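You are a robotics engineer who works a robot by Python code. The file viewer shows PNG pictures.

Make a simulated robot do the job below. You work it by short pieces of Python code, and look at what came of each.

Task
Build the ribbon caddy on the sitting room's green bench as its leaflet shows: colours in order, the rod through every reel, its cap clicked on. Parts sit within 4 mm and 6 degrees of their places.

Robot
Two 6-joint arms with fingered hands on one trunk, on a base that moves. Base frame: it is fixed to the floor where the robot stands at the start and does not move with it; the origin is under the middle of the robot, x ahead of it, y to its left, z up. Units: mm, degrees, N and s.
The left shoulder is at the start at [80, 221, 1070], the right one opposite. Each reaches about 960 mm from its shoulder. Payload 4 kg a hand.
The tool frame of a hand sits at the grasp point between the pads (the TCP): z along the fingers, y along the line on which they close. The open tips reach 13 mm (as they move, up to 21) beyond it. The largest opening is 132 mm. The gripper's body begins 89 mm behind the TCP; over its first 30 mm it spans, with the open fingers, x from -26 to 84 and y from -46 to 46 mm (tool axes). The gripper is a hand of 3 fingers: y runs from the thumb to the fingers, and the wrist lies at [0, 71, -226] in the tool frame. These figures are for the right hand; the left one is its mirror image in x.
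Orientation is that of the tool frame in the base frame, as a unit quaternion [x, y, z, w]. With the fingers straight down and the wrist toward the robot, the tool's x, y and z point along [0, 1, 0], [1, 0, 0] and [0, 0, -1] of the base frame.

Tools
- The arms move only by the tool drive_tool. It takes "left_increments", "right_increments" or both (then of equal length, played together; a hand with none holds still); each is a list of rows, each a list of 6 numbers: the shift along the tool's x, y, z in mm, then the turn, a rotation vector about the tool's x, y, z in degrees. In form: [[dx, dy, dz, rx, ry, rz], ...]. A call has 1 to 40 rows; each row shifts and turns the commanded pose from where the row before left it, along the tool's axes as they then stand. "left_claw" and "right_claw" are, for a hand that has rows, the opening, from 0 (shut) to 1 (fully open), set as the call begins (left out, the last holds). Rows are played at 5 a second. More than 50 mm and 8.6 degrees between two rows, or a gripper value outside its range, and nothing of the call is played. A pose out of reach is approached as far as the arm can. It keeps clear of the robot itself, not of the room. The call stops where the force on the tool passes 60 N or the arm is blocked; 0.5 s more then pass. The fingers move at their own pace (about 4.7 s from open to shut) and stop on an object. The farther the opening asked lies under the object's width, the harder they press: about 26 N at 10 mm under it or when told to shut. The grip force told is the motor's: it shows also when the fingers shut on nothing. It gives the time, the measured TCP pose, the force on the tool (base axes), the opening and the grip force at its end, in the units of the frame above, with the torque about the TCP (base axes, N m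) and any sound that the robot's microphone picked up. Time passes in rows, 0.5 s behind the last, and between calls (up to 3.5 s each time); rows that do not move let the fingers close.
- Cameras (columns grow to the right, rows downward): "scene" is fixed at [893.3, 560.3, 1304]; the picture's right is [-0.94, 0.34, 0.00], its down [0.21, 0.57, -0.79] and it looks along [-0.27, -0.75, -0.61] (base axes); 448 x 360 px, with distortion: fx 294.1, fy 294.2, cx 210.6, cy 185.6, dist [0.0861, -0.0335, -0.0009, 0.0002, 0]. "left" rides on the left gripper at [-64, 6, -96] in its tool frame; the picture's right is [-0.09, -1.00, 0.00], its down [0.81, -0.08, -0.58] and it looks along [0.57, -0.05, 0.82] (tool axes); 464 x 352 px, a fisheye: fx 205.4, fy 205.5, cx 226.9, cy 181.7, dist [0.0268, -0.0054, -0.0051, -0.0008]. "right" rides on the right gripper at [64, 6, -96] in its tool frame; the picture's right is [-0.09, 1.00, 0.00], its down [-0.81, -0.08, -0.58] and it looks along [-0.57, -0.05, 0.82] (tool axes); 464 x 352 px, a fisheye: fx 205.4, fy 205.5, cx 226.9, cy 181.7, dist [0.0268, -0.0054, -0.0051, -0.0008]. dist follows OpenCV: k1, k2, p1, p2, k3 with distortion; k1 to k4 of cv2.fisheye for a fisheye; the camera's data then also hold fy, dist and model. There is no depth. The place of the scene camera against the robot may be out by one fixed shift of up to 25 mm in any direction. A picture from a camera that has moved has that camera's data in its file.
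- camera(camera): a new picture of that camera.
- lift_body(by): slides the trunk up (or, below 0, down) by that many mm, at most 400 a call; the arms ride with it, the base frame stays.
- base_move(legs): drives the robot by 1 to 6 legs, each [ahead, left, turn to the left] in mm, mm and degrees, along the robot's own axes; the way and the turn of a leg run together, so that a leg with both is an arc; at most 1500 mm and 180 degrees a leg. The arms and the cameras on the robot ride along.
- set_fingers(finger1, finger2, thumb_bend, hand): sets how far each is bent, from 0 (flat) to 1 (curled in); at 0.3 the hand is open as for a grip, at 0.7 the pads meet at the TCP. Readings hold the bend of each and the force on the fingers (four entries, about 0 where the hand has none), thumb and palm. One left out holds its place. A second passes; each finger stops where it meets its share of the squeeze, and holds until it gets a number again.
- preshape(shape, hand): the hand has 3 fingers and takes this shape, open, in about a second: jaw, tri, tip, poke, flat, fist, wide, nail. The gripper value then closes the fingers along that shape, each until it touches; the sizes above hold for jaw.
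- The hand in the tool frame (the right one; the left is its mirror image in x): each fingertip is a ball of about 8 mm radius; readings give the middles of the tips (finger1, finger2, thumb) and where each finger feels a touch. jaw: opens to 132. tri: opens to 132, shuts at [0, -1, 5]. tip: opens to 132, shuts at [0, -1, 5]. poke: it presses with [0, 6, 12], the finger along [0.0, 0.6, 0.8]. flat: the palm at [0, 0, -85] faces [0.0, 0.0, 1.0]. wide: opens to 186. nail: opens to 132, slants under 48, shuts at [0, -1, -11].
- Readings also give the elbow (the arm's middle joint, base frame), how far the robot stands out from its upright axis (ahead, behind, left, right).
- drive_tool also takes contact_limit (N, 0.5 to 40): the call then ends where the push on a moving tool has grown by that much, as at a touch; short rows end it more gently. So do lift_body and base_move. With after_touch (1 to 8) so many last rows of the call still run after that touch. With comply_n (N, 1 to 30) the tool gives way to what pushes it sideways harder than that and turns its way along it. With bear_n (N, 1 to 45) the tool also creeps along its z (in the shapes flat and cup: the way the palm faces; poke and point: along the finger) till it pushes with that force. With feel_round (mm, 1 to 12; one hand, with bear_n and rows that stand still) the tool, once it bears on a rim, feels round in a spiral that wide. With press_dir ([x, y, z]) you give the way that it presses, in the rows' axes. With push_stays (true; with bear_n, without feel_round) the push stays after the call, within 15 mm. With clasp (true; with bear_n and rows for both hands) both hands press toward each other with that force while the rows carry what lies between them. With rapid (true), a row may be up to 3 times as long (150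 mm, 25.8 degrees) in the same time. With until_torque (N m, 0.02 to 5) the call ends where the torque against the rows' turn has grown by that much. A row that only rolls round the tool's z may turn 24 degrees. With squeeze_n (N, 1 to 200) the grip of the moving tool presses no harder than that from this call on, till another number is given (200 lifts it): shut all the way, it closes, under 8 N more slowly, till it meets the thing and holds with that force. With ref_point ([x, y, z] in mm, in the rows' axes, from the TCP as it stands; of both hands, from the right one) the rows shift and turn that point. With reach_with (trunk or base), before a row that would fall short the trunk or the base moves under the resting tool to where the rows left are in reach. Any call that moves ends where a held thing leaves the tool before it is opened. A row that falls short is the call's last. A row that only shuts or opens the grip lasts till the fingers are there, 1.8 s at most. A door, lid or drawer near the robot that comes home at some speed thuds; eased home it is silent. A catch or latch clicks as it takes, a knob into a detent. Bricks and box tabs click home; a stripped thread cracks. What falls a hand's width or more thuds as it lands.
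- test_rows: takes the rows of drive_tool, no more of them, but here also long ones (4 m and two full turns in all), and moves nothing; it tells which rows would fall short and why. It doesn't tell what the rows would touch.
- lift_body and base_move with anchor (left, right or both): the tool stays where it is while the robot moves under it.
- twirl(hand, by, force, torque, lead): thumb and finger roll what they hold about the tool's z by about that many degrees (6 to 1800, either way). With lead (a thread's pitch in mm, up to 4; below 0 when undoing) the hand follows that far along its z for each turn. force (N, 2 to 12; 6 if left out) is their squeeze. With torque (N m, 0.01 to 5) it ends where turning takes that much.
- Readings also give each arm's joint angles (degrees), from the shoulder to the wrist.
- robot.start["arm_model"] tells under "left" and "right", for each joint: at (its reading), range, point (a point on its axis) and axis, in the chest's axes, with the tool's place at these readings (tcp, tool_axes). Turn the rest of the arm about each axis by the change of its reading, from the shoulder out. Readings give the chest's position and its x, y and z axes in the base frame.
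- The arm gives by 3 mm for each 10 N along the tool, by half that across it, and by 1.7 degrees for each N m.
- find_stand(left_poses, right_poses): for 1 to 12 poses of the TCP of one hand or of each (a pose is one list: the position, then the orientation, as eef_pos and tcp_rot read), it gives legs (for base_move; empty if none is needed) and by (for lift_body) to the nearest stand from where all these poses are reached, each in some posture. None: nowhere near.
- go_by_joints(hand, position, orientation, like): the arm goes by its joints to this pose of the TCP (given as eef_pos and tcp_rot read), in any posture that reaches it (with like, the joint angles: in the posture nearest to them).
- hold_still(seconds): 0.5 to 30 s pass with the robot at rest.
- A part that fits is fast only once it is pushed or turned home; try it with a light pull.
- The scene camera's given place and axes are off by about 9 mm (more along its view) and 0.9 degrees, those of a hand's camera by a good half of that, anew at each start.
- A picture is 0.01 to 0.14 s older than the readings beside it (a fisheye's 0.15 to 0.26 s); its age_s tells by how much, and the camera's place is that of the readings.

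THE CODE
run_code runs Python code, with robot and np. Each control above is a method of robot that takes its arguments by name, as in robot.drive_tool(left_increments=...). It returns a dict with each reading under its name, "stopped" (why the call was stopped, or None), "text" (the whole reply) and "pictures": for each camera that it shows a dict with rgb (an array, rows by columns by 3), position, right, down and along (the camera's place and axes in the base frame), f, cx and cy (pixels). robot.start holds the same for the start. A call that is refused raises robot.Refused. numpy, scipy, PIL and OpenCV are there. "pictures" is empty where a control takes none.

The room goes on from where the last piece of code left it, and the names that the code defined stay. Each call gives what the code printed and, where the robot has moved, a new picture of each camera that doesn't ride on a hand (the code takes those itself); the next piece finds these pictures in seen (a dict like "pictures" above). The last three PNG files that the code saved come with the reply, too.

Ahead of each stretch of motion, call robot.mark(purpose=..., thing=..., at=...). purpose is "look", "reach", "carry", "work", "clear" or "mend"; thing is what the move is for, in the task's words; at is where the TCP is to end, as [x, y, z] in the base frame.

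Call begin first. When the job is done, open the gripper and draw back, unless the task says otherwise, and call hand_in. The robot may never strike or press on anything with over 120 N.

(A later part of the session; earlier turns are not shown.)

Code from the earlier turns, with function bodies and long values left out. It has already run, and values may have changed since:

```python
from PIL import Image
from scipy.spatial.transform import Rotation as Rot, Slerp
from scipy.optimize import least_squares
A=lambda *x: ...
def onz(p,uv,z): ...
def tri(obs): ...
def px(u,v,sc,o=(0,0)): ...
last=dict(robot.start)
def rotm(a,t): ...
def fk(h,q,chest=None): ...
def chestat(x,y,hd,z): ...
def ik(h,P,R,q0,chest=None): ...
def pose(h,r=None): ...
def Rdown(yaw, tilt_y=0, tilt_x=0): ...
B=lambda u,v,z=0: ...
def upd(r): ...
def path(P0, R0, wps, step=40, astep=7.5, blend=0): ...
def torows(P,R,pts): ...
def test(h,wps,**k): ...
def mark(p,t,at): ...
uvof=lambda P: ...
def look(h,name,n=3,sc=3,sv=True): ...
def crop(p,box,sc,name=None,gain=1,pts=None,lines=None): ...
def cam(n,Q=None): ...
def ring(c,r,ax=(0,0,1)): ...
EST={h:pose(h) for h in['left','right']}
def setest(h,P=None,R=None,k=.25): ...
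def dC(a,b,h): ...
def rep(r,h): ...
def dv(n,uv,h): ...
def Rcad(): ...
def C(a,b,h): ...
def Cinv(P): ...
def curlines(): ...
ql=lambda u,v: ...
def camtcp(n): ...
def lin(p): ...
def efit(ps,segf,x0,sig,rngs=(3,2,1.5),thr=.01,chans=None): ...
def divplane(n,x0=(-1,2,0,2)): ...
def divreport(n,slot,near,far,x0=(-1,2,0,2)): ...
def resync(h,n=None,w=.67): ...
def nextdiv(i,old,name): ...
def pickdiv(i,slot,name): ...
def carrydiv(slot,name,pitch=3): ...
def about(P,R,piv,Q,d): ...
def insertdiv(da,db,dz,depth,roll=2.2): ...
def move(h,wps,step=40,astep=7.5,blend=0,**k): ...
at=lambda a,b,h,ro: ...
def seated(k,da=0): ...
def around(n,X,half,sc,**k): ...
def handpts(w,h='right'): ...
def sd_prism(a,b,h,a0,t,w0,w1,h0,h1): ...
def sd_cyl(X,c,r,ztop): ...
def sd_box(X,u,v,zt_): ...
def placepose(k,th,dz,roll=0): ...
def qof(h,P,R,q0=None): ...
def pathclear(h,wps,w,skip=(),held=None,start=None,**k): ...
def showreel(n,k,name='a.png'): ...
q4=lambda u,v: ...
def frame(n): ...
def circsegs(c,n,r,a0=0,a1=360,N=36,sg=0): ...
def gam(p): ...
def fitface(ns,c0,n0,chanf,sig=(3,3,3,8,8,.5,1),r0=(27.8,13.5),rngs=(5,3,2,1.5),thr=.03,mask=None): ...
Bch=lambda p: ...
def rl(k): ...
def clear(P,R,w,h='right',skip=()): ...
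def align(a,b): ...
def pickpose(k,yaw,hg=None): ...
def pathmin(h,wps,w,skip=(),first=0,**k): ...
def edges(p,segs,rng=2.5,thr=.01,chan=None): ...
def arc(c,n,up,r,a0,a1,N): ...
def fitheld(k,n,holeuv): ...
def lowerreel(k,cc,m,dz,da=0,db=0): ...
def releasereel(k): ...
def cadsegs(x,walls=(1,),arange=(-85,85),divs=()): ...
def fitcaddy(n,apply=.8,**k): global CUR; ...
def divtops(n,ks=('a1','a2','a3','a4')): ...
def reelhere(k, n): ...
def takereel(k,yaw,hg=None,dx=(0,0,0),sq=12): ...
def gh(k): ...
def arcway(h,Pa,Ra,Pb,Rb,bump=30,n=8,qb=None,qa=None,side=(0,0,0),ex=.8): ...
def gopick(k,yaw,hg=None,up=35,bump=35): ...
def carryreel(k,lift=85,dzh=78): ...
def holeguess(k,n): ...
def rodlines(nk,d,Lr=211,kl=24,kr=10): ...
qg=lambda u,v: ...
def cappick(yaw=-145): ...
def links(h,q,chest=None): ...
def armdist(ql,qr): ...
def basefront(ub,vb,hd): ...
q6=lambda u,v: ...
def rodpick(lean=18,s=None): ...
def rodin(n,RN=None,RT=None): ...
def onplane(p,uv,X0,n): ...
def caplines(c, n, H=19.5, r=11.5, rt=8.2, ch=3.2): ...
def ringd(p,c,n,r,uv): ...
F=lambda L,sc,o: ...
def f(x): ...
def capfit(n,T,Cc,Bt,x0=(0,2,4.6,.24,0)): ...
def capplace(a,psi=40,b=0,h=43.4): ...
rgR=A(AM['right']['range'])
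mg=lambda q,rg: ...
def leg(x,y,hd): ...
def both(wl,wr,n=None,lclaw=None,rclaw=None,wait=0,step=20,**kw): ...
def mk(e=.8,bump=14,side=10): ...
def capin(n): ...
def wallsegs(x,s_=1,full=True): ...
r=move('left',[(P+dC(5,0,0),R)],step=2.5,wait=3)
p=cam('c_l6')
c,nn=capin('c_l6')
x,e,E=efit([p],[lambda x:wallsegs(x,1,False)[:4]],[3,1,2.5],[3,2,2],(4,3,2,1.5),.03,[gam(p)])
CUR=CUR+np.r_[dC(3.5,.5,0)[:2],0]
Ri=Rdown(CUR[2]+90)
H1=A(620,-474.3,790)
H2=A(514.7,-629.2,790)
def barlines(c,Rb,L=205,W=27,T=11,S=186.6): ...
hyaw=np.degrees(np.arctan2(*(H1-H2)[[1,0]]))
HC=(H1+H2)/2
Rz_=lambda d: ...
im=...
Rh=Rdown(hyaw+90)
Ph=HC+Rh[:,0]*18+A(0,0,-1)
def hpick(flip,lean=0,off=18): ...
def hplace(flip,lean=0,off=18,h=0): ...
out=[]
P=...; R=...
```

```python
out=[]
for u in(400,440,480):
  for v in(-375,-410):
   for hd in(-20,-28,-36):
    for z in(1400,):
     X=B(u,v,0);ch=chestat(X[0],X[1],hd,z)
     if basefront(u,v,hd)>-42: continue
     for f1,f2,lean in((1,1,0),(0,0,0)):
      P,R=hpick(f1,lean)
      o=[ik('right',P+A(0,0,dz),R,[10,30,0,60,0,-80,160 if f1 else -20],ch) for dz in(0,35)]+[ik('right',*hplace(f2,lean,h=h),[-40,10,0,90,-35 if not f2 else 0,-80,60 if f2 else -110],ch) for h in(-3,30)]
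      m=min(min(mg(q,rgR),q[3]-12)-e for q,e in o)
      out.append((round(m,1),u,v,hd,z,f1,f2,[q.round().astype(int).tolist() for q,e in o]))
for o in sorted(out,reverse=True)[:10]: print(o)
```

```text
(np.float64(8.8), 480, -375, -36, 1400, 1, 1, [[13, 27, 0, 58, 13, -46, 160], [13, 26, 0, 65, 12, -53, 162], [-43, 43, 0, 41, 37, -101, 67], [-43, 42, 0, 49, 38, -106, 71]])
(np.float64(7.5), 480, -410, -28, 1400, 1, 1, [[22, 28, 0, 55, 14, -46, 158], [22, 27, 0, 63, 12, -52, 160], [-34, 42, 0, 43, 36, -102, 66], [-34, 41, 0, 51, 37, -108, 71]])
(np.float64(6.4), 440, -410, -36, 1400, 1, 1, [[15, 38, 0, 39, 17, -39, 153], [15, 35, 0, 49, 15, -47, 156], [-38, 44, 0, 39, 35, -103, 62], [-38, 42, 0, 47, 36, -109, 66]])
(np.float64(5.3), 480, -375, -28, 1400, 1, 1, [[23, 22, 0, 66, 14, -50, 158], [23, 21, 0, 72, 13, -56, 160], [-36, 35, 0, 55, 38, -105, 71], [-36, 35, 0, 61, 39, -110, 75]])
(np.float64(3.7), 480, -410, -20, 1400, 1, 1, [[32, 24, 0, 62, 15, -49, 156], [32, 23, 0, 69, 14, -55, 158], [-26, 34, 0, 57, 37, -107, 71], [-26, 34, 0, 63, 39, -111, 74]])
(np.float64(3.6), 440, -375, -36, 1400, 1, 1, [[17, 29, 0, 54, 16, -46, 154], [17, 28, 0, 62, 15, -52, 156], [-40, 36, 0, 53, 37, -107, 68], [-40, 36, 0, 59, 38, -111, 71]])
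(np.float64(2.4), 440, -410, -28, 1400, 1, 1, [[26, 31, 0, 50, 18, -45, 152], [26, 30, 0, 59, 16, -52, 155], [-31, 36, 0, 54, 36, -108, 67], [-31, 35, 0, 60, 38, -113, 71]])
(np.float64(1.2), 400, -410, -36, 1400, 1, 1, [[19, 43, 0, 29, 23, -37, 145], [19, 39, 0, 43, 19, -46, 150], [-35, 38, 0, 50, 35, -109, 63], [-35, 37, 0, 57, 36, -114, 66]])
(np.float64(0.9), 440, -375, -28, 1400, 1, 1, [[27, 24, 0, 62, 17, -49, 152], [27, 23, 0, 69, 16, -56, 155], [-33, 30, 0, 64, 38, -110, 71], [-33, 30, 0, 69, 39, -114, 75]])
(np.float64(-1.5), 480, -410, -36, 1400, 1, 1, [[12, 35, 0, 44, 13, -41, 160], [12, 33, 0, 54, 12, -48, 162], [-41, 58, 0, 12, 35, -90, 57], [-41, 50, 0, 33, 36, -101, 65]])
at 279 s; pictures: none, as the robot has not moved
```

```python
XS=B(465,-398,0);hdS=-33;chS=chestat(XS[0],XS[1],hdS,1400);x0,y0,h0=last['robot x, y, heading']
lg=leg(XS[0],XS[1],hdS);print(lg)
def ride(P,R,t):
    th=np.radians(lg[2])*t;d=Rz_(h0)@rotm(A(0,0,1),th/2)@A(lg[0],lg[1],0)*t*np.sinc(th/2/np.pi);Q=rotm(A(0,0,1),th);o=A(x0,y0,0)
    return o+d+Q@(P-o),Q@R
PL,RL=C(200,75,62),Rdown(CUR[2]-205)
Q=Rz_(h0-hdS);PL0=A(x0,y0,0)+Q@(PL-A(XS[0],XS[1],0));RL0=Q@RL
print(Cinv(PL0),ik('left',PL,RL,[2,15,0,80,-35,-80,-140],chS))
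Pa,Ra=EST['left'];P1=Pa+dC(17,0,1.5);sl=Slerp([0,1],Rot.from_matrix([Ra,RL0]))
wl=[(P1,Ra)]+[(P1+(PL0-P1)*t+dC(0,18,14)*np.sin(np.pi*t),sl(t).as_matrix()) for t in np.linspace(0,1,11)[1:]]
q=last['left_joint angles'];S=handpts(36,'left')
for p_,r_ in [(Pa,Ra)]+wl:
    q,e=ik('left',p_,r_,q);c=Cinv(p_+S[:,:3]@r_.T);dc=(np.hypot(np.maximum(c[:,0]-120,0),np.maximum(np.hypot(c[:,1],c[:,2]-45)-11.3,0))-S[:,3]).min()
    print(Cinv(p_).round(),q.round(),round(e),clear(p_,r_,36,'left',('rod',))[:2],'cap',round(dc,1))
for t in(0,.25,.5,.75,1):
    p_,r_=ride(PL0,RL0,t);b_=ride(A(x0,y0,0),np.eye(3),t)[0];print(t,Cinv(p_).round(),clear(p_,r_,36,'left',('rod',))[:2],basefront(*uvof(b_)[:2],h0+lg[2]*t))
```

```text
[81.12647341727802, -322.15280450920665, 26.200000000000003]
[304.19   1.96  62.  ] (array([  17.28,    2.39,    0.  ,   97.22,  -15.97,  -62.88, -155.15]), np.float64(4.238708036891536e-13))
[117.   3.  44.] [  23.   30.    0.   29.   35. -106.  -80.] 0 [(3.0, 'wall1', 0), (4.9, 'base', 48)] cap 5.7
[134.   3.  45.] [  25.   33.    0.   24.   33. -106.  -82.] 0 [(12.0, 'table', 61), (20.0, 'wall1', 0)] cap 8.6
[151.   9.  51.] [  24.   30.    0.   36.   25. -109.  -88.] 0 [(18.5, 'table', 61), (32.6, 'wall1', 0)] cap 19.2
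[168.  14.  57.] [  23.   28.    0.   46.   17. -110.  -94.] 0 [(26.8, 'table', 61), (46.0, 'wall1', 0)] cap 31.0
[185.  17.  61.] [  22.   26.    0.   55.   10. -110. -102.] 0 [(31.6, 'table', 48), (60.4, 'wall1', 0)] cap 43.9
[202.  20.  65.] [  21.   23.    0.   63.    3. -109. -110.] 0 [(35.5, 'table', 48), (74.9, 'wall1', 24)] cap 57.4
[219.  21.  68.] [  19.   21.    0.   71.   -4. -105. -118.] 0 [(39.0, 'table', 48), (88.6, 'wall1', 24)] cap 71.3
[236.  20.  69.] [  18.   18.    0.   78.   -9. -100. -125.] 0 [(42.1, 'table', 48), (98.0, 'leaflet', 74)] cap 85.5
[253.  17.  68.] [  17.   14.    0.   84.  -13.  -93. -133.] 0 [(44.6, 'table', 48), (96.5, 'leaflet', 61)] cap 100.1
[270.  13.  67.] [  16.   11.    0.   90.  -15.  -85. -140.] 0 [(46.8, 'table', 48), (88.8, 'leaflet', 61)] cap 113.4
[287.   8.  65.] [  16.    7.    0.   94.  -17.  -75. -147.] 0 [(48.6, 'table', 48), (82.2, 'leaflet', 61)] cap 127.4
[304.   2.  62.] [  17.    2.    0.   97.  -16.  -63. -155.] 0 [(50.2, 'table', 0), (75.5, 'leaflet', 48)] cap 143.4
0 [304.   2.  62.] [(50.2, 'table', 0), (75.5, 'leaflet', 48)] -46
0.25 [281.  25.  62.] [(50.2, 'table', 0), (102.8, 'leaflet', 48)] -66
0.5 [256.  44.  62.] [(50.2, 'table', 0), (113.2, 'wall1', 37)] -80
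0.75 [229.  61.  62.] [(50.2, 'table', 0), (91.9, 'base', 30)] -88
1 [200.  75.  62.] [(50.2, 'table', 0), (67.3, 'base', 30)] -86
at 279 s; pictures: none, as the robot has not moved
```

```python
pl=[(Pa,Ra)]+path(Pa,Ra,wl,16,7.5);n=len(pl);print(n)
Pr,Rr=EST['right'];PR1=C(-250,-60,125)
pr=[(Pr,Rr),(Pr+dC(-10,0,1),Rr)]
m=n-2
for i in range(1,m+1):
    t=i/m;pr.append((pr[1][0]+(PR1-pr[1][0])*(1-(1-t)**1.7),Rz_(-8.3*i)@Rr))
q=last['right_joint angles']
for p_,r_ in pr:
    q,e=ik('right',p_,r_,q);print(Cinv(p_).round(),q.round(),round(e),clear(p_,r_,46,'right',('rod',))[:2])
for t in(.5,1):
    p_,r_=ride(*pr[-1],t);print(t,uvof(p_).round(),clear(p_,r_,46,'right',('rod',))[:2])
print(robot.test_rows(left_increments=torows(Pa,Ra,pl),right_increments=torows(Pr,Rr,pr))['text'][:300])
```

```text
20
[-145.  -28.   48.] [ -21.    7.    0.   89.  -15.  -59. -157.] 0 [(23.2, 'wall-1', 35), (28.4, 'base', 24)]
[-155.  -28.   49.] [ -20.    7.    0.   90.  -14.  -59. -158.] 0 [(33.3, 'wall-1', 35), (37.7, 'table', 0)]
[-164.  -31.   56.] [ -20.    7.    0.   90.  -19.  -62. -150.] 0 [(35.4, 'wall-1', 35), (40.1, 'pin-1', 37)]
[-172.  -34.   63.] [ -20.    8.    0.   90.  -24.  -66. -142.] 0 [(38.2, 'wall-1', 34), (40.7, 'pin-1', 37)]
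[-180.  -36.   70.] [ -19.    9.    0.   90.  -28.  -70. -134.] 0 [(41.6, 'wall-1', 33), (42.7, 'pin-1', 36)]
[-188.  -39.   76.] [ -19.   11.    0.   90.  -31.  -75. -127.] 0 [(45.5, 'wall-1', 32), (46.5, 'pin-1', 36)]
[-195.  -42.   82.] [ -19.   12.    0.   89.  -34.  -80. -121.] 0 [(49.9, 'wall-1', 32), (51.8, 'pin-1', 35)]
[-202.  -44.   87.] [ -19.   13.    0.   88.  -37.  -85. -114.] 0 [(55.0, 'wall-1', 32), (58.7, 'pin-1', 35)]
[-209.  -46.   92.] [ -18.   15.    0.   86.  -38.  -89. -108.] 0 [(61.8, 'wall-1', 33), (66.8, 'pin-1', 34)]
[-215.  -48.   97.] [ -18.   17.    0.   85.  -40.  -94. -103.] 0 [(70.0, 'wall-1', 35), (75.9, 'pin-1', 34)]
[-221.  -50.  102.] [-17.  18.   0.  83. -41. -99. -97.] 0 [(79.0, 'wall-1', 6), (82.1, 'mat', 48)]
[-226.  -52.  106.] [ -16.   20.    0.   81.  -41. -104.  -91.] 0 [(82.9, 'wall-1', 6), (86.3, 'mat', 48)]
[-231.  -54.  110.] [ -16.   22.    0.   79.  -41. -109.  -85.] 0 [(88.5, 'wall-1', 9), (90.1, 'mat', 48)]
[-235.  -55.  113.] [ -15.   24.    0.   77.  -40. -113.  -79.] 0 [(93.6, 'mat', 48), (95.7, 'wall-1', 8)]
[-239.  -56.  116.] [ -13.   25.    0.   74.  -38. -115.  -72.] 12 [(96.8, 'mat', 48), (103.2, 'wall-1', 6)]
[-243.  -58.  119.] [ -12.   27.    0.   70.  -36. -115.  -65.] 32 [(99.7, 'mat', 48), (107.3, 'table', 0)]
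[-245.  -58.  121.] [ -11.   30.    0.   63.  -32. -115.  -57.] 49 [(101.9, 'mat', 24), (109.6, 'table', 0)]
[-248.  -59.  123.] [ -10.   39.    0.   46.  -27. -115.  -46.] 62 [(103.4, 'mat', 24), (111.4, 'table', 0)]
[-249.  -60.  124.] [ -10.   52.    0.   22.  -21. -115.  -33.] 65 [(104.7, 'mat', 24), (112.5, 'stands', 24)]
[-250.  -60.  125.] [  -9.   56.    0.   14.  -16. -115.  -24.] 63 [(105.2, 'mat', 24), (112.7, 'stands', 24)]
0.5 [592. 112. 886.] [(92.2, 'stands', 24), (105.2, 'mat', 0)]
1 [627. 188. 886.] [(92.3, 'stands', 48), (105.2, 'mat', 0)]
right hand would fall short: row 15, 16, 17, 18, 19, 20 (row 15: joint 5 at its end (1 is at the shoulder); short by 3.0 mm and 5.0 degrees; the last pose is in reach with the trunk moved by 150.0 mm; with reach_with the robot looks for a place from which the rows are in reach)
left fingertips at th
at 279 s; pictures: scene
```

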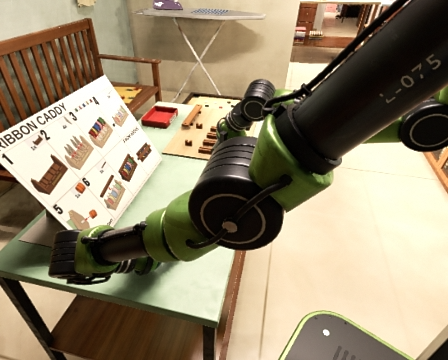

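```python
qa=ik('right',Pr+dC(-10,0,1),Rr,last['right_joint angles'])[0];qb=A(-8,10,0,92,-6,-62,-17)
pr=[(Pr,Rr),(Pr+dC(-10,0,1),Rr)]
for i in range(1,m+1):
    t=i/m;s_=1-(1-t)**1.7;q=qa+(qb-qa)*A(s_,s_,0,s_,t,t,t);pr.append(fk('right',q)[:2])
for p_,r_ in pr: print(Cinv(p_).round(),uvof(p_).round(),r_[:,2].round(2),clear(p_,r_,46,'right',('rod',))[:2])
for t in(.5,1):
    p_,r_=ride(*pr[-1],t);print(t,uvof(p_).round(),clear(p_,r_,46,'right',('rod',))[:2],[c for c in clear(p_,r_,46,'right') if c[1]=='leaflet'])
rows=A(torows(Pr,Rr,pr));print(np.linalg.norm(rows[:,:3],axis=1).max(),np.linalg.norm(rows[:,3:],axis=1).max())
print(robot.test_rows(left_increments=torows(Pa,Ra,pl),right_increments=torows(Pr,Rr,pr))['text'][:300])
```

```text
[-145.  -28.   48.] [431.  61. 809.] [ 0.  0. -1.] [(23.2, 'wall-1', 35), (28.4, 'base', 24)]
[-155.  -28.   49.] [440.  57. 810.] [ 0.  0. -1.] [(33.3, 'wall-1', 35), (37.7, 'table', 0)]
[-149.  -34.   54.] [437.  65. 814.] [ 0.09  0.04 -1.  ] [(24.2, 'wall-1', 30), (27.8, 'pin-1', 29)]
[-143.  -41.   59.] [435.  74. 820.] [ 0.18  0.08 -0.98] [(15.0, 'wall-1', 30), (18.1, 'pin-1', 30)]
[-137.  -49.   66.] [433.  84. 826.] [ 0.27  0.09 -0.96] [(6.8, 'wall-1', 30), (13.1, 'pin-1', 32)]
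[-132.  -59.   73.] [433.  94. 834.] [ 0.36  0.1  -0.93] [(7.0, 'wall-1', 30), (15.5, 'pin-1', 33)]
[-129.  -70.   82.] [434. 106. 843.] [ 0.45  0.09 -0.89] [(15.8, 'wall-1', 6), (24.3, 'pin-1', 9)]
[-126.  -81.   91.] [436. 117. 852.] [ 0.54  0.08 -0.84] [(23.7, 'wall-1', 6), (30.8, 'pin-1', 8)]
[-125.  -93.  101.] [440. 128. 862.] [ 0.62  0.05 -0.79] [(38.5, 'wall-1', 6), (43.8, 'pin-1', 8)]
[-125. -105.  112.] [446. 139. 872.] [ 0.68  0.01 -0.73] [(54.9, 'wall-1', 13), (60.3, 'pin-1', 8)]
[-127. -117.  123.] [453. 150. 883.] [ 0.74 -0.04 -0.67] [(71.0, 'wall-1', 14), (78.3, 'pin-1', 9)]
[-131. -130.  133.] [461. 159. 894.] [ 0.79 -0.1  -0.61] [(87.1, 'pin-1', 179), (88.0, 'wall-1', 14)]
[-135. -142.  144.] [470. 168. 905.] [ 0.82 -0.16 -0.54] [(87.3, 'pin-1', 179), (91.8, 'wall-1', 179)]
[-142. -153.  155.] [481. 176. 915.] [ 0.84 -0.23 -0.48] [(90.4, 'pin-1', 179), (93.8, 'wall-1', 179)]
[-150. -164.  165.] [492. 182. 925.] [ 0.85 -0.3  -0.42] [(96.0, 'wall-1', 176), (96.3, 'pin-1', 179)]
[-158. -173.  174.] [504. 187. 934.] [ 0.85 -0.38 -0.37] [(97.1, 'wall-1', 173), (102.7, 'pin-1', 176)]
[-168. -182.  182.] [517. 191. 942.] [ 0.83 -0.45 -0.32] [(97.9, 'wall-1', 173), (107.5, 'pin-1', 173)]
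[-179. -189.  189.] [530. 193. 949.] [ 0.81 -0.53 -0.27] [(102.3, 'wall-1', 173), (112.5, 'pin-1', 174)]
[-190. -195.  194.] [542. 194. 955.] [ 0.77 -0.6  -0.24] [(108.2, 'wall-1', 173), (116.6, 'pin-1', 175)]
[-200. -200.  198.] [553. 194. 959.] [ 0.72 -0.66 -0.21] [(111.8, 'wall-1', 174), (120.5, 'pin-1', 175)]
0.5 [571. 259. 959.] [(119.3, 'leaflet', 48), (130.2, 'stands', 61)] [(119.3, 'leaflet', 48)]
1 [574. 326. 959.] [(60.8, 'leaflet', 48), (142.5, 'mat', 61)] [(60.8, 'leaflet', 48)]
16.812818238049754 8.99484377574194
every row is in reach
left fingertips at the last pose, as now bent (base frame): [[957.0, 180.0, 820.0], [946.0, 159.0, 820.0], [977.0, 160.0, 821.0]]
right fingertips at the last pose, as now bent (base frame): [[657.0, -264.0, 979.0], [643.0, -282.0, 986.0], [631.0, -276.0, 933.0]]
at 279 s; pictures: scene
```

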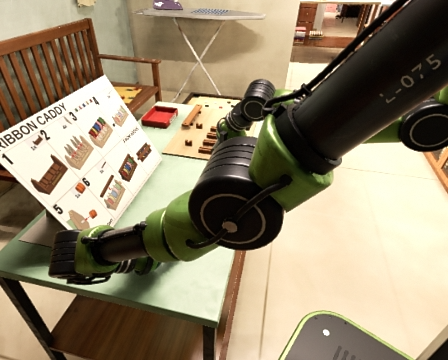

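```python
def wristway(h,qa,wb,Pf,m,ch=None,mid=(0,0)):
    out=[];q=A(qa).copy()
    for i in range(1,m+1):
        t=i/m;p=Pf(t);q[4:]=qa[4:]+(A(wb)-qa[4:])*t+A(mid[0],mid[1],0)*np.sin(np.pi*t)
        def f(x):
            qq=q.copy();qq[[0,1,3]]=x;return fk(h,qq,ch)[0]-p
        s_=least_squares(f,q[[0,1,3]]);q[[0,1,3]]=s_.x;out.append((p,fk(h,q,ch)[1],q.copy(),np.linalg.norm(s_.fun)))
    return out
P1=Pr+dC(-10,0,1);PR1=C(-260,-60,115)
ww=wristway('right',qa,(-14,-98,-22),lambda t:P1+(PR1-P1)*(1-(1-t)**1.7),m)
pr=[(Pr,Rr),(P1,Rr)]+[w[:2] for w in ww]
for p_,r_,q,e in ww: print(Cinv(p_).round(),q.round(),r_[:,2].round(2),clear(p_,r_,46,'right',('rod',))[:2])
for t in(.5,1):
    p_,r_=ride(*pr[-1],t);print(t,uvof(p_).round(),clear(p_,r_,46,'right',('rod',))[:2])
rows=A(torows(Pr,Rr,pr));print(np.linalg.norm(rows[:,:3],axis=1).max(),np.linalg.norm(rows[:,3:],axis=1).max())
print(robot.test_rows(left_increments=torows(Pa,Ra,pl),right_increments=torows(Pr,Rr,pr))['text'][:100])
```

```text
[-164.  -31.   56.] [ -17.    7.    0.   91.  -14.  -61. -151.] [ 0.07  0.05 -1.  ] [(38.6, 'wall-1', 34), (42.4, 'pin-1', 30)]
[-174.  -34.   61.] [ -15.    7.    0.   92.  -14.  -63. -143.] [ 0.14  0.09 -0.99] [(43.4, 'wall-1', 30), (46.5, 'pin-1', 30)]
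[-183.  -36.   67.] [ -13.    7.    0.   93.  -14.  -66. -136.] [ 0.21  0.11 -0.97] [(48.5, 'wall-1', 30), (51.6, 'pin-1', 30)]
[-191.  -39.   72.] [ -11.    6.    0.   94.  -14.  -68. -128.] [ 0.28  0.12 -0.95] [(54.5, 'wall-1', 30), (56.5, 'table', 48)]
[-199.  -42.   77.] [  -9.    6.    0.   95.  -14.  -70. -120.] [ 0.35  0.11 -0.93] [(56.3, 'mat', 48), (60.1, 'table', 48)]
[-207.  -44.   82.] [  -7.    6.    0.   96.  -14.  -72. -113.] [ 0.42  0.09 -0.9 ] [(56.9, 'mat', 48), (63.4, 'table', 48)]
[-214.  -46.   87.] [  -6.    5.    0.   97.  -14.  -74. -105.] [ 0.47  0.06 -0.88] [(58.6, 'mat', 48), (66.4, 'table', 48)]
[-221.  -48.   91.] [ -5.   5.   0.  98. -14. -76. -98.] [ 0.52  0.02 -0.85] [(61.0, 'mat', 48), (69.0, 'table', 48)]
[-228.  -50.   95.] [ -4.   4.   0.  99. -14. -79. -90.] [ 0.56 -0.03 -0.83] [(63.5, 'mat', 48), (71.5, 'table', 48)]
[-233.  -52.   98.] [ -3.   3.   0. 100. -14. -81. -83.] [ 0.59 -0.09 -0.8 ] [(65.7, 'mat', 48), (73.7, 'table', 48)]
[-239.  -54.  102.] [ -3.   3.   0. 101. -14. -83. -75.] [ 0.61 -0.15 -0.78] [(67.7, 'mat', 48), (75.7, 'table', 48)]
[-244.  -55.  105.] [ -3.   3.   0. 102. -14. -85. -67.] [ 0.62 -0.21 -0.76] [(69.6, 'mat', 48), (77.6, 'table', 48)]
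[-248.  -56.  108.] [ -3.   2.   0. 102. -14. -87. -60.] [ 0.61 -0.27 -0.74] [(71.2, 'mat', 48), (79.2, 'table', 48)]
[-252.  -58.  110.] [ -3.   2.   0. 103. -14. -89. -52.] [ 0.6  -0.33 -0.73] [(72.7, 'mat', 48), (80.7, 'table', 48)]
[-255.  -58.  112.] [ -4.   2.   0. 103. -14. -92. -45.] [ 0.57 -0.39 -0.72] [(74.0, 'mat', 48), (81.9, 'table', 48)]
[-257.  -59.  113.] [ -5.   2.   0. 103. -14. -94. -37.] [ 0.54 -0.44 -0.72] [(75.1, 'mat', 48), (82.9, 'table', 48)]
[-259.  -60.  115.] [ -6.   2.   0. 103. -14. -96. -30.] [ 0.5  -0.49 -0.71] [(75.9, 'mat', 48), (83.5, 'table', 48)]
[-260.  -60.  115.] [ -7.   3.   0. 103. -14. -98. -22.] [ 0.45 -0.54 -0.71] [(76.2, 'mat', 48), (83.8, 'table', 48)]
0.5 [602. 110. 876.] [(75.8, 'mat', 48), (79.7, 'stands', 48)]
1 [637. 188. 876.] [(62.8, 'stands', 48), (75.8, 'mat', 48)]
11.86355288189992 9.939189892443078
every row is in reach
left fingertips at the last pose, as now bent (base frame): [[957.0, 180.0, 82
at 279 s; pictures: scene
```

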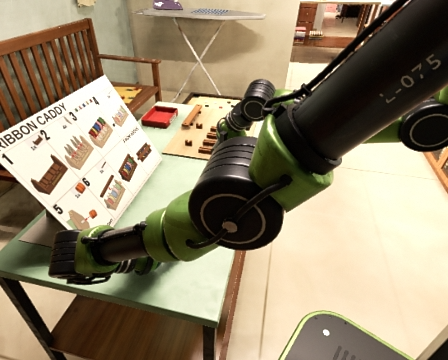

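```python
pr2=pr[:2]+path(*pr[1],pr[2:],30,8.2);n=max(len(pl),len(pr2));pl2=pl+[pl[-1]]*(n-len(pl));pr2+=[pr2[-1]]*(n-len(pr2))
mark('clear','cap',PL0)
r=upd(robot.drive_tool(left_increments=torows(Pa,Ra,pl2),right_increments=torows(Pr,Rr,pr2),left_claw=35/132,right_claw=48/132))
if r['stopped']: setest('left');setest('right')
else: setest('left',*pl2[-1]);setest('right',*pr2[-1])
rep(r,'left');rep(r,'right')
look('left','e_l',n=4,sv=False)
crop(cam('e_l'),(0,0,464,352),3,'a.png',gain=1.4,lines=curlines())
print(Cinv(pose('left')[0]),Cinv(pose('right')[0]))
if not r['stopped'] and np.linalg.norm(pose('left')[0]-PL0)<15 and np.linalg.norm(pose('right')[0]-PR1)<15:
    mark('reach','handle',hpick(1)[0])
    r=upd(robot.base_move(legs=[leg(XS[0],XS[1],hdS)]));print(r['stopped'],r['robot x, y, heading'],XS)
    setest('left');setest('right');rep(r,'left');rep(r,'right')
    look('left','f_l',n=4,sv=False);look('right','f_r',n=4,sv=False)
    crop(cam('f_l'),(0,0,464,352),3,'b.png',gain=1.4,lines=curlines())
    crop(cam('f_r'),(0,0,464,352),3,'c.png',lines=barlines(HC,Rz_(hyaw),209,27.4,10))
```

```text
left stop: - t 285.3 P [963.8 164.9 824.2] F [-0.5, -0.1, 1.0] T [0.03, 0.02, 0.02] w 33.7 ff [0.0, 0.1, 0.0, 0.0, 0.1, 0.0] q [17.1, 2.4, 0.0, 97.8, -16.3, -63.3, -155.1]
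right stop: - t 285.3 P [ 514.7 -184.3  875.9] F [-0.3, -0.4, -0.7] T [-0.01, -0.01, 0.02] w 48.3 ff [0.0, 0.0, 0.1, 0.1, 0.0, 0.0] q [-7.1, 2.2, 0.0, 103.6, -14.3, -98.1, -21.9]
[305.78   2.29  63.5 ] [-259.7   -59.88  115.2 ]
None [196.9, 131.1, -32.8] [195.25 129.61   0.  ]
left stop: - t 288.0 P [837.2 170.3 823.3] F [0.2, -0.7, 0.8] T [0.01, 0.01, 0.02] w 33.7 ff [0.0, 0.0, 0.0, 0.0, 0.0, 0.0] q [17.2, 2.4, 0.0, 97.7, -16.0, -63.3, -155.2]
right stop: - t 288.0 P [ 590.1 -341.9  874.4] F [0.2, 0.0, 0.2] T [0.0, 0.01, -0.03] w 48.3 ff [0.0, 0.0, 0.0, 0.1, 0.0, 0.0] q [-7.1, 2.2, 0.0, 103.6, -14.3, -98.1, -21.9]
at 288 s; pictures: scene, a.png, b.png, c.png
```

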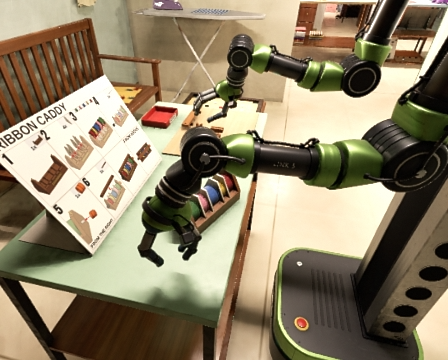

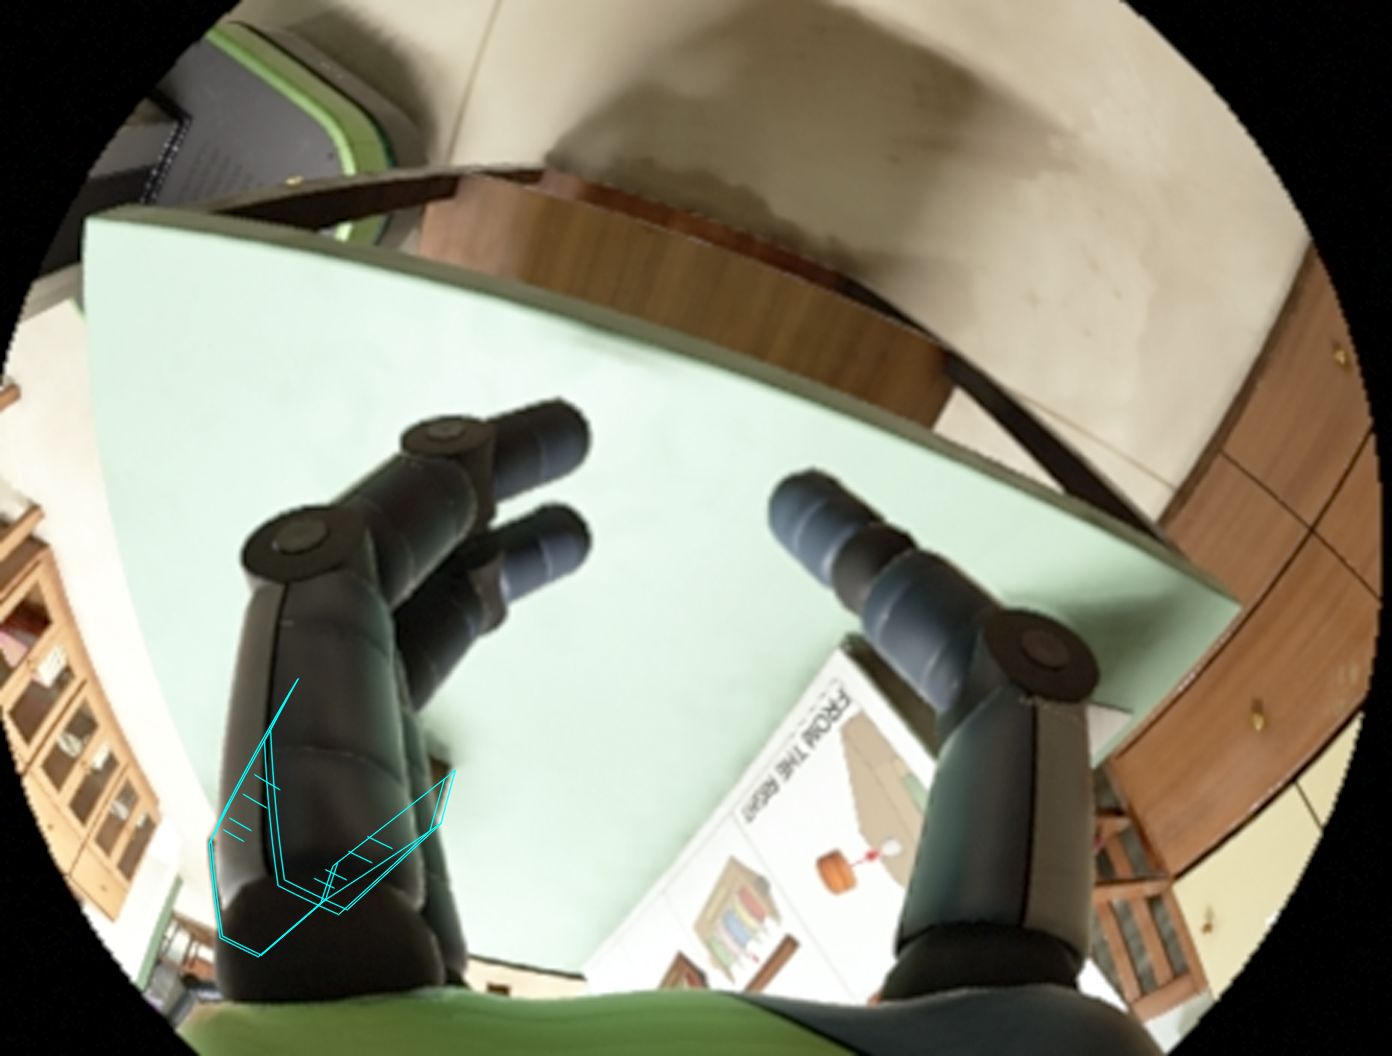

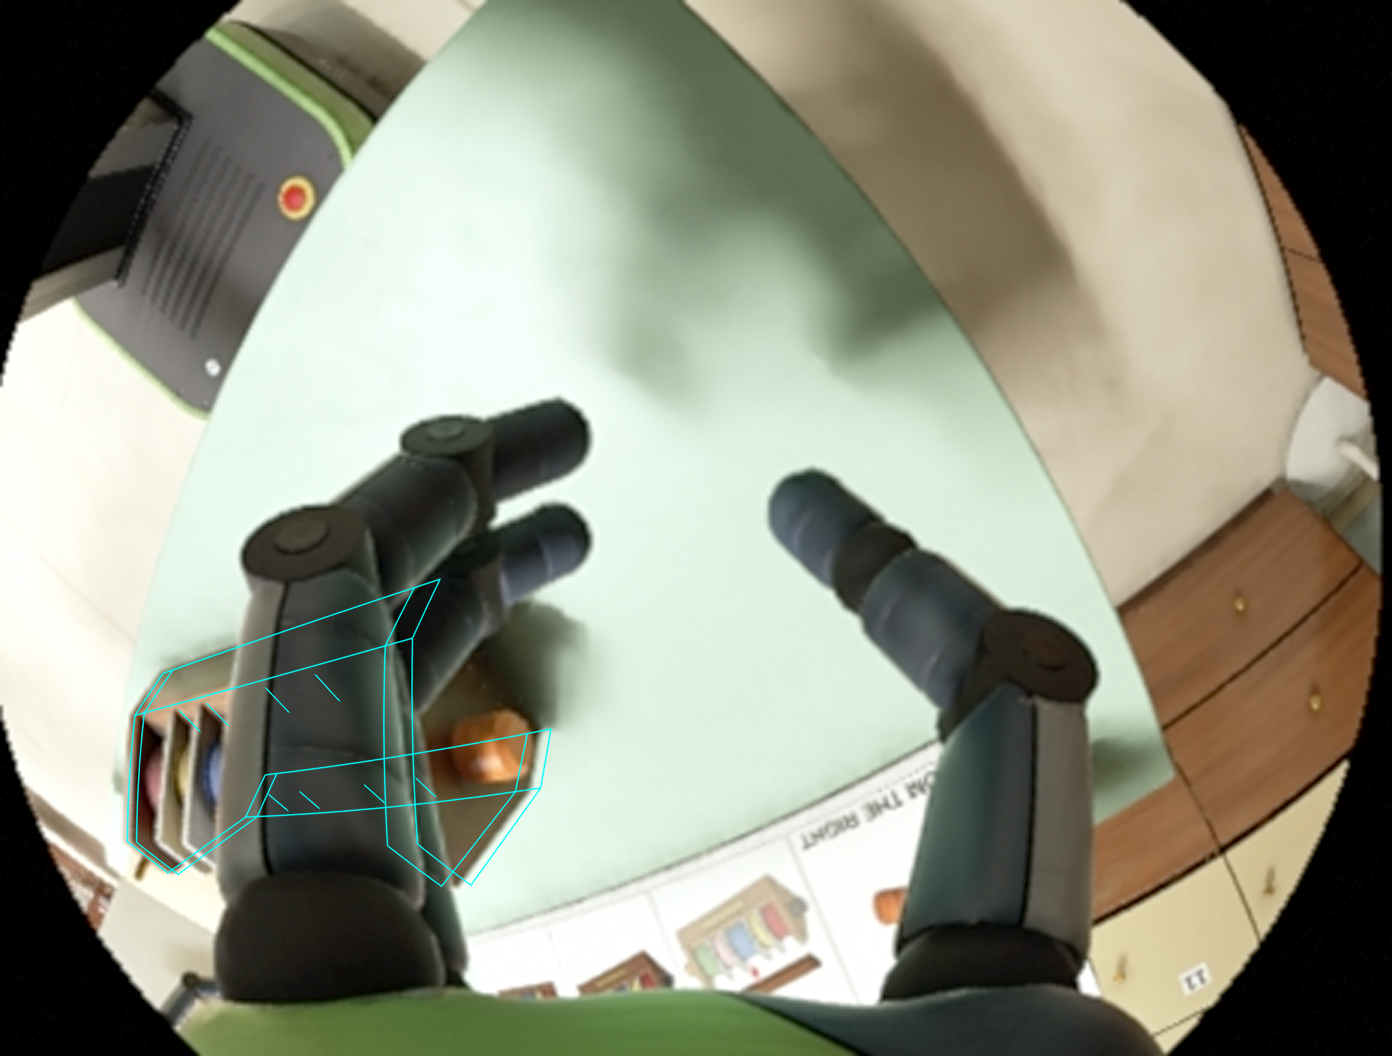

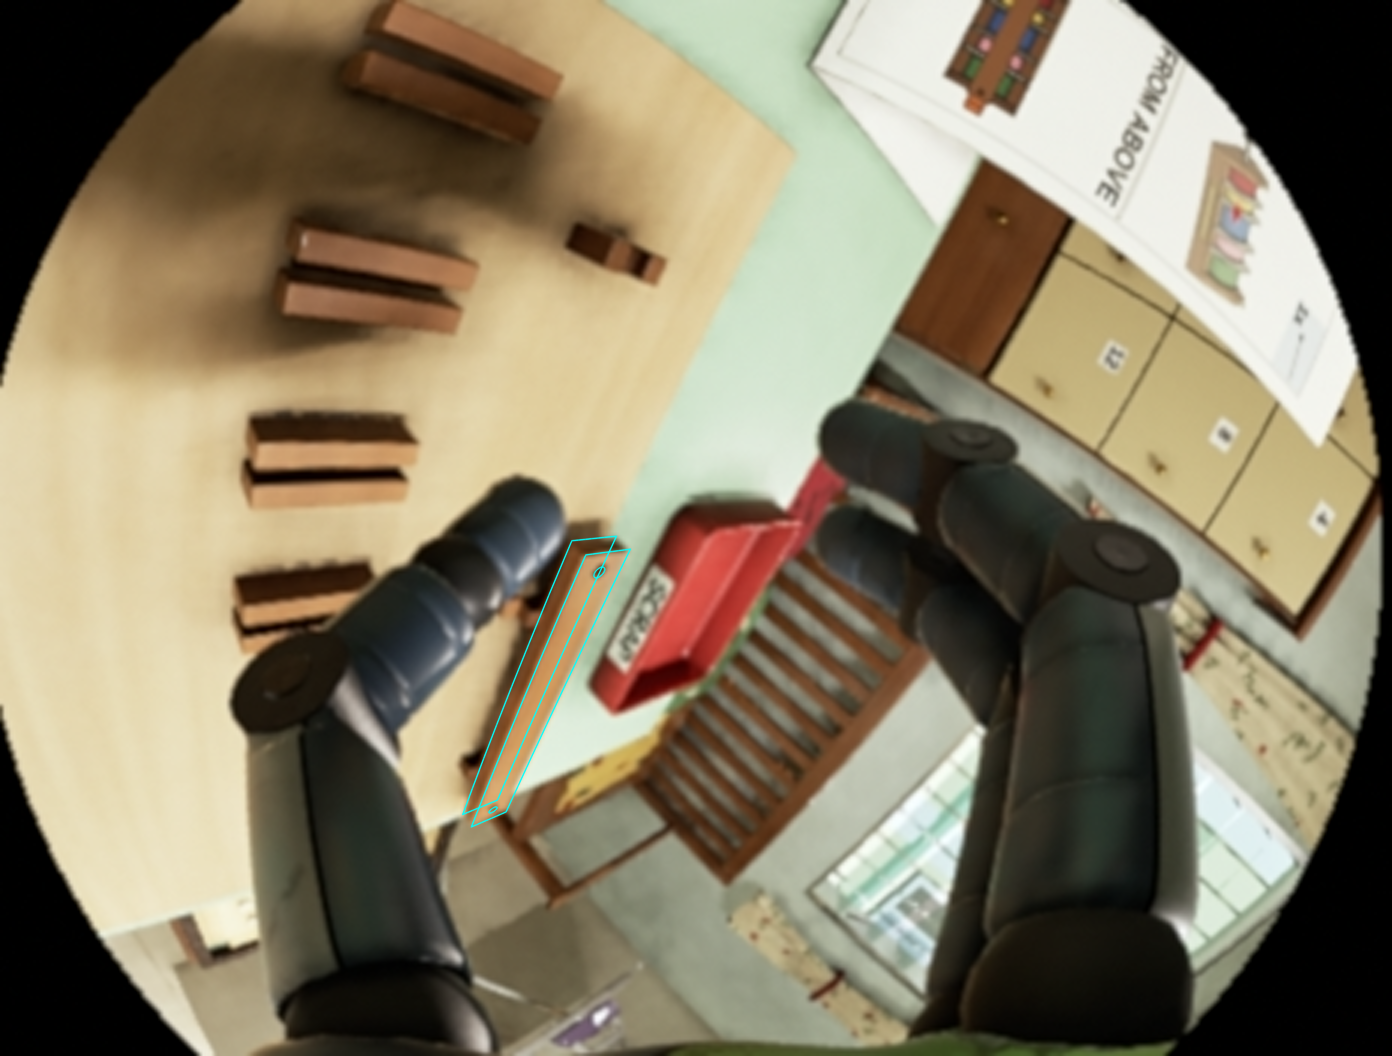

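```python
p=cam('f_r');print([uvof(onz(p,px(u,v,3),760)).round() for u,v in((675,512),(590,688))],uvof(H1).round(),uvof(H2).round())
resync('right','f_r',.8)
OFF=20
Pg,Rg=hpick(1,0,OFF);Pp=Pg+A(0,0,30)
Pa,Ra=EST['right'];qa=ik('right',Pa,Ra,last['right_joint angles'])[0];qb,e=ik('right',Pp,Rg,[15,32,0,52,14,-50,158]);print(qb,e)
ww=wristway('right',qa,qb[4:],lambda t:Pa+(Pp-Pa)*t+A(0,0,22)*np.sin(np.pi*t**1.6),12,mid=(0,-14))
for p_,r_,q,e in ww: print(uvof(p_).round(),q.round(),round(e),r_[:,2].round(2),clear(p_,r_,48,'right',('rod',))[:2])
wps=[w[:2] for w in ww[:-1]]+[(Pp,Rg)];t=test('right',wps)
```

```text
[array([726., 372., 760.]), array([869., 375., 760.])] [732. 290. 790.] [919. 289. 790.]
[ 17.61  28.69   0.    59.91  13.41 -50.59 158.76] 2.1233910618504824e-13
[655. 200. 872.] [ -7.   3.   0. 101. -12. -97.  -7.] 0 [ 0.6  -0.41 -0.68] [(56.5, 'stands', 48), (69.5, 'mat', 48)]
[673. 209. 870.] [ -6.   4.   0.  99. -10. -97.   8.] 0 [ 0.53 -0.53 -0.66] [(53.3, 'stands', 48), (66.3, 'mat', 48)]
[690. 217. 868.] [ -6.   6.   0.  97.  -7. -96.  23.] 0 [ 0.43 -0.62 -0.65] [(51.9, 'stands', 48), (64.5, 'mat', 48)]
[707. 225. 868.] [ -5.   8.   0.  94.  -5. -94.  38.] 0 [ 0.31 -0.69 -0.65] [(53.3, 'stands', 48), (63.7, 'mat', 48)]
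[724. 233. 867.] [ -4.  11.   0.  90.  -3. -92.  53.] 0 [ 0.17 -0.73 -0.67] [(58.1, 'stands', 49), (63.7, 'mat', 48)]
[742. 241. 866.] [ -2.  14.   0.  87.  -0. -88.  69.] 0 [ 0.03 -0.72 -0.69] [(63.9, 'mat', 48), (66.1, 'stands', 48)]
[759. 249. 864.] [ -0.  17.   0.  83.   2. -84.  84.] 0 [-0.09 -0.67 -0.74] [(64.0, 'mat', 48), (72.0, 'table', 48)]
[776. 257. 860.] [  3.  20.   0.  78.   4. -78.  99.] 0 [-0.19 -0.57 -0.8 ] [(63.3, 'mat', 48), (71.3, 'table', 48)]
[794. 265. 853.] [  6.  23.   0.  74.   6. -72. 114.] 0 [-0.24 -0.44 -0.86] [(61.0, 'mat', 48), (69.0, 'table', 48)]
[811. 273. 844.] [ 10.  25.   0.  70.   9. -65. 129.] 0 [-0.22 -0.29 -0.93] [(56.4, 'mat', 48), (64.4, 'table', 48)]
[828. 281. 832.] [ 14.  27.   0.  65.  11. -58. 144.] 0 [-0.14 -0.14 -0.98] [(49.0, 'mat', 48), (57.0, 'table', 48)]
[845. 289. 819.] [ 18.  29.   0.  60.  13. -51. 159.] 0 [ 0. -0. -1.] [(38.5, 'mat', 24), (46.5, 'table', 24)]
29 rows: every row is in reach
right fingertips at the last pose, as now bent (base frame): [[524.0, -559.0, 816.0], [537.0, -540.0, 815.0], [584.0, -586.0, 817.0]]
at 288 s; pictures: scene
```

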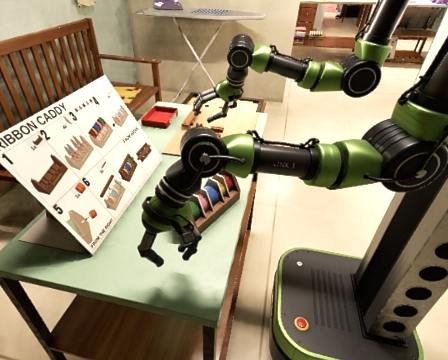

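```python
mark('reach','handle',Pg)
r=move('right',wps,astep=8.3,claw=48/132,wait=1)
look('right','k_bar',n=4,sv=False);resync('right','k_bar')
crop(cam('k_bar'),(0,0,464,352),3,'a.png',gain=1.2,lines=barlines(HC,Rz_(hyaw),209,27.4,10))
print(EST['right'][0],camtcp('k_bar'))
```

```text
right stop: - t 293.7 P [ 557.6 -568.7  820.2] F [-0.1, 0.6, -0.3] T [0.0, -0.01, -0.01] w 48.3 ff [0.0, 0.0, 0.1, 0.1, 0.0, 0.0] q [17.7, 28.6, 0.0, 60.8, 13.6, -51.4, 158.5]
    off [ 1.49 -0.41  1.2 ] [0.05 0.15 0.26]
[ 557.46 -569.03  819.88] [ 558.28 -570.    820.13]
at 294 s; pictures: scene, a.png
```

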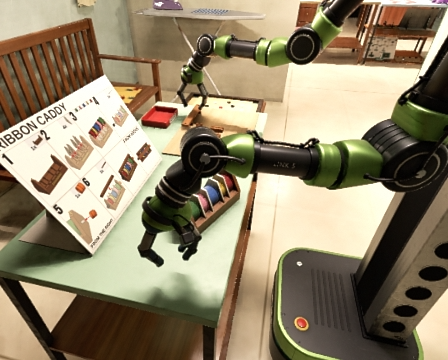

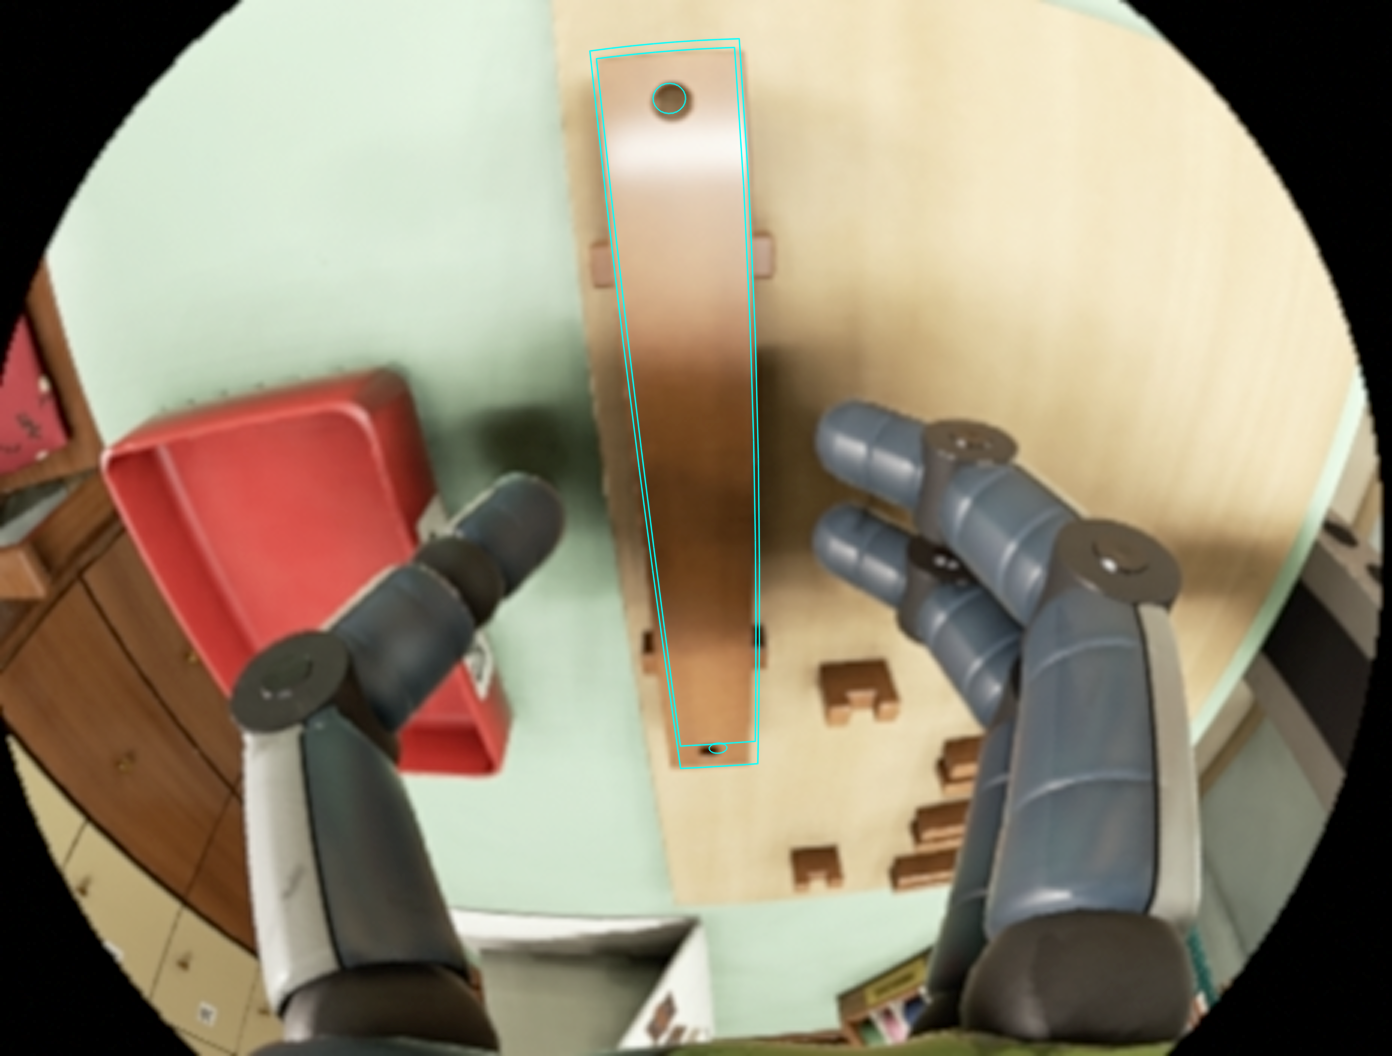

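```python
p=cam('k_bar')
Image.fromarray(np.hstack([crop(p,(194,8,254,68),12),crop(p,(217,230,257,270),18)])).save('a.png')
un,uf=px(671,101,3),px(711,750,3)
for z in(788,789,790,791): print(z,onz(p,un,z),onz(p,uf,z),np.linalg.norm(onz(p,un,z)-onz(p,uf,z)))
print(tri([(p,uf),(cam('k_rod'),px(317,248,10,(245,195))),(cam('g_rod0'),px(320,236,8,(250,215)))]),tri([(p,un),(cam('r_a'),px(407,193,8,(110,0))),(cam('k_rod'),px(363,491,10,(230,245)))]))
```

```text
788 [ 514.87 -628.33  788.  ] [ 623.93 -472.67  788.  ] 190.0611529629357
789 [ 514.92 -628.25  789.  ] [ 623.12 -473.82  789.  ] 188.56298442837732
790 [ 514.98 -628.17  790.  ] [ 622.32 -474.97  790.  ] 187.06481589381912
791 [ 515.03 -628.09  791.  ] [ 621.51 -476.12  791.  ] 185.5666473592608
(array([ 620.73, -475.12,  790.08]), [1.3, 0.6, 0.7]) (array([ 514.9 , -628.48,  789.65]), [0.3, 0.5, 0.5])
at 294 s; pictures: a.png
```

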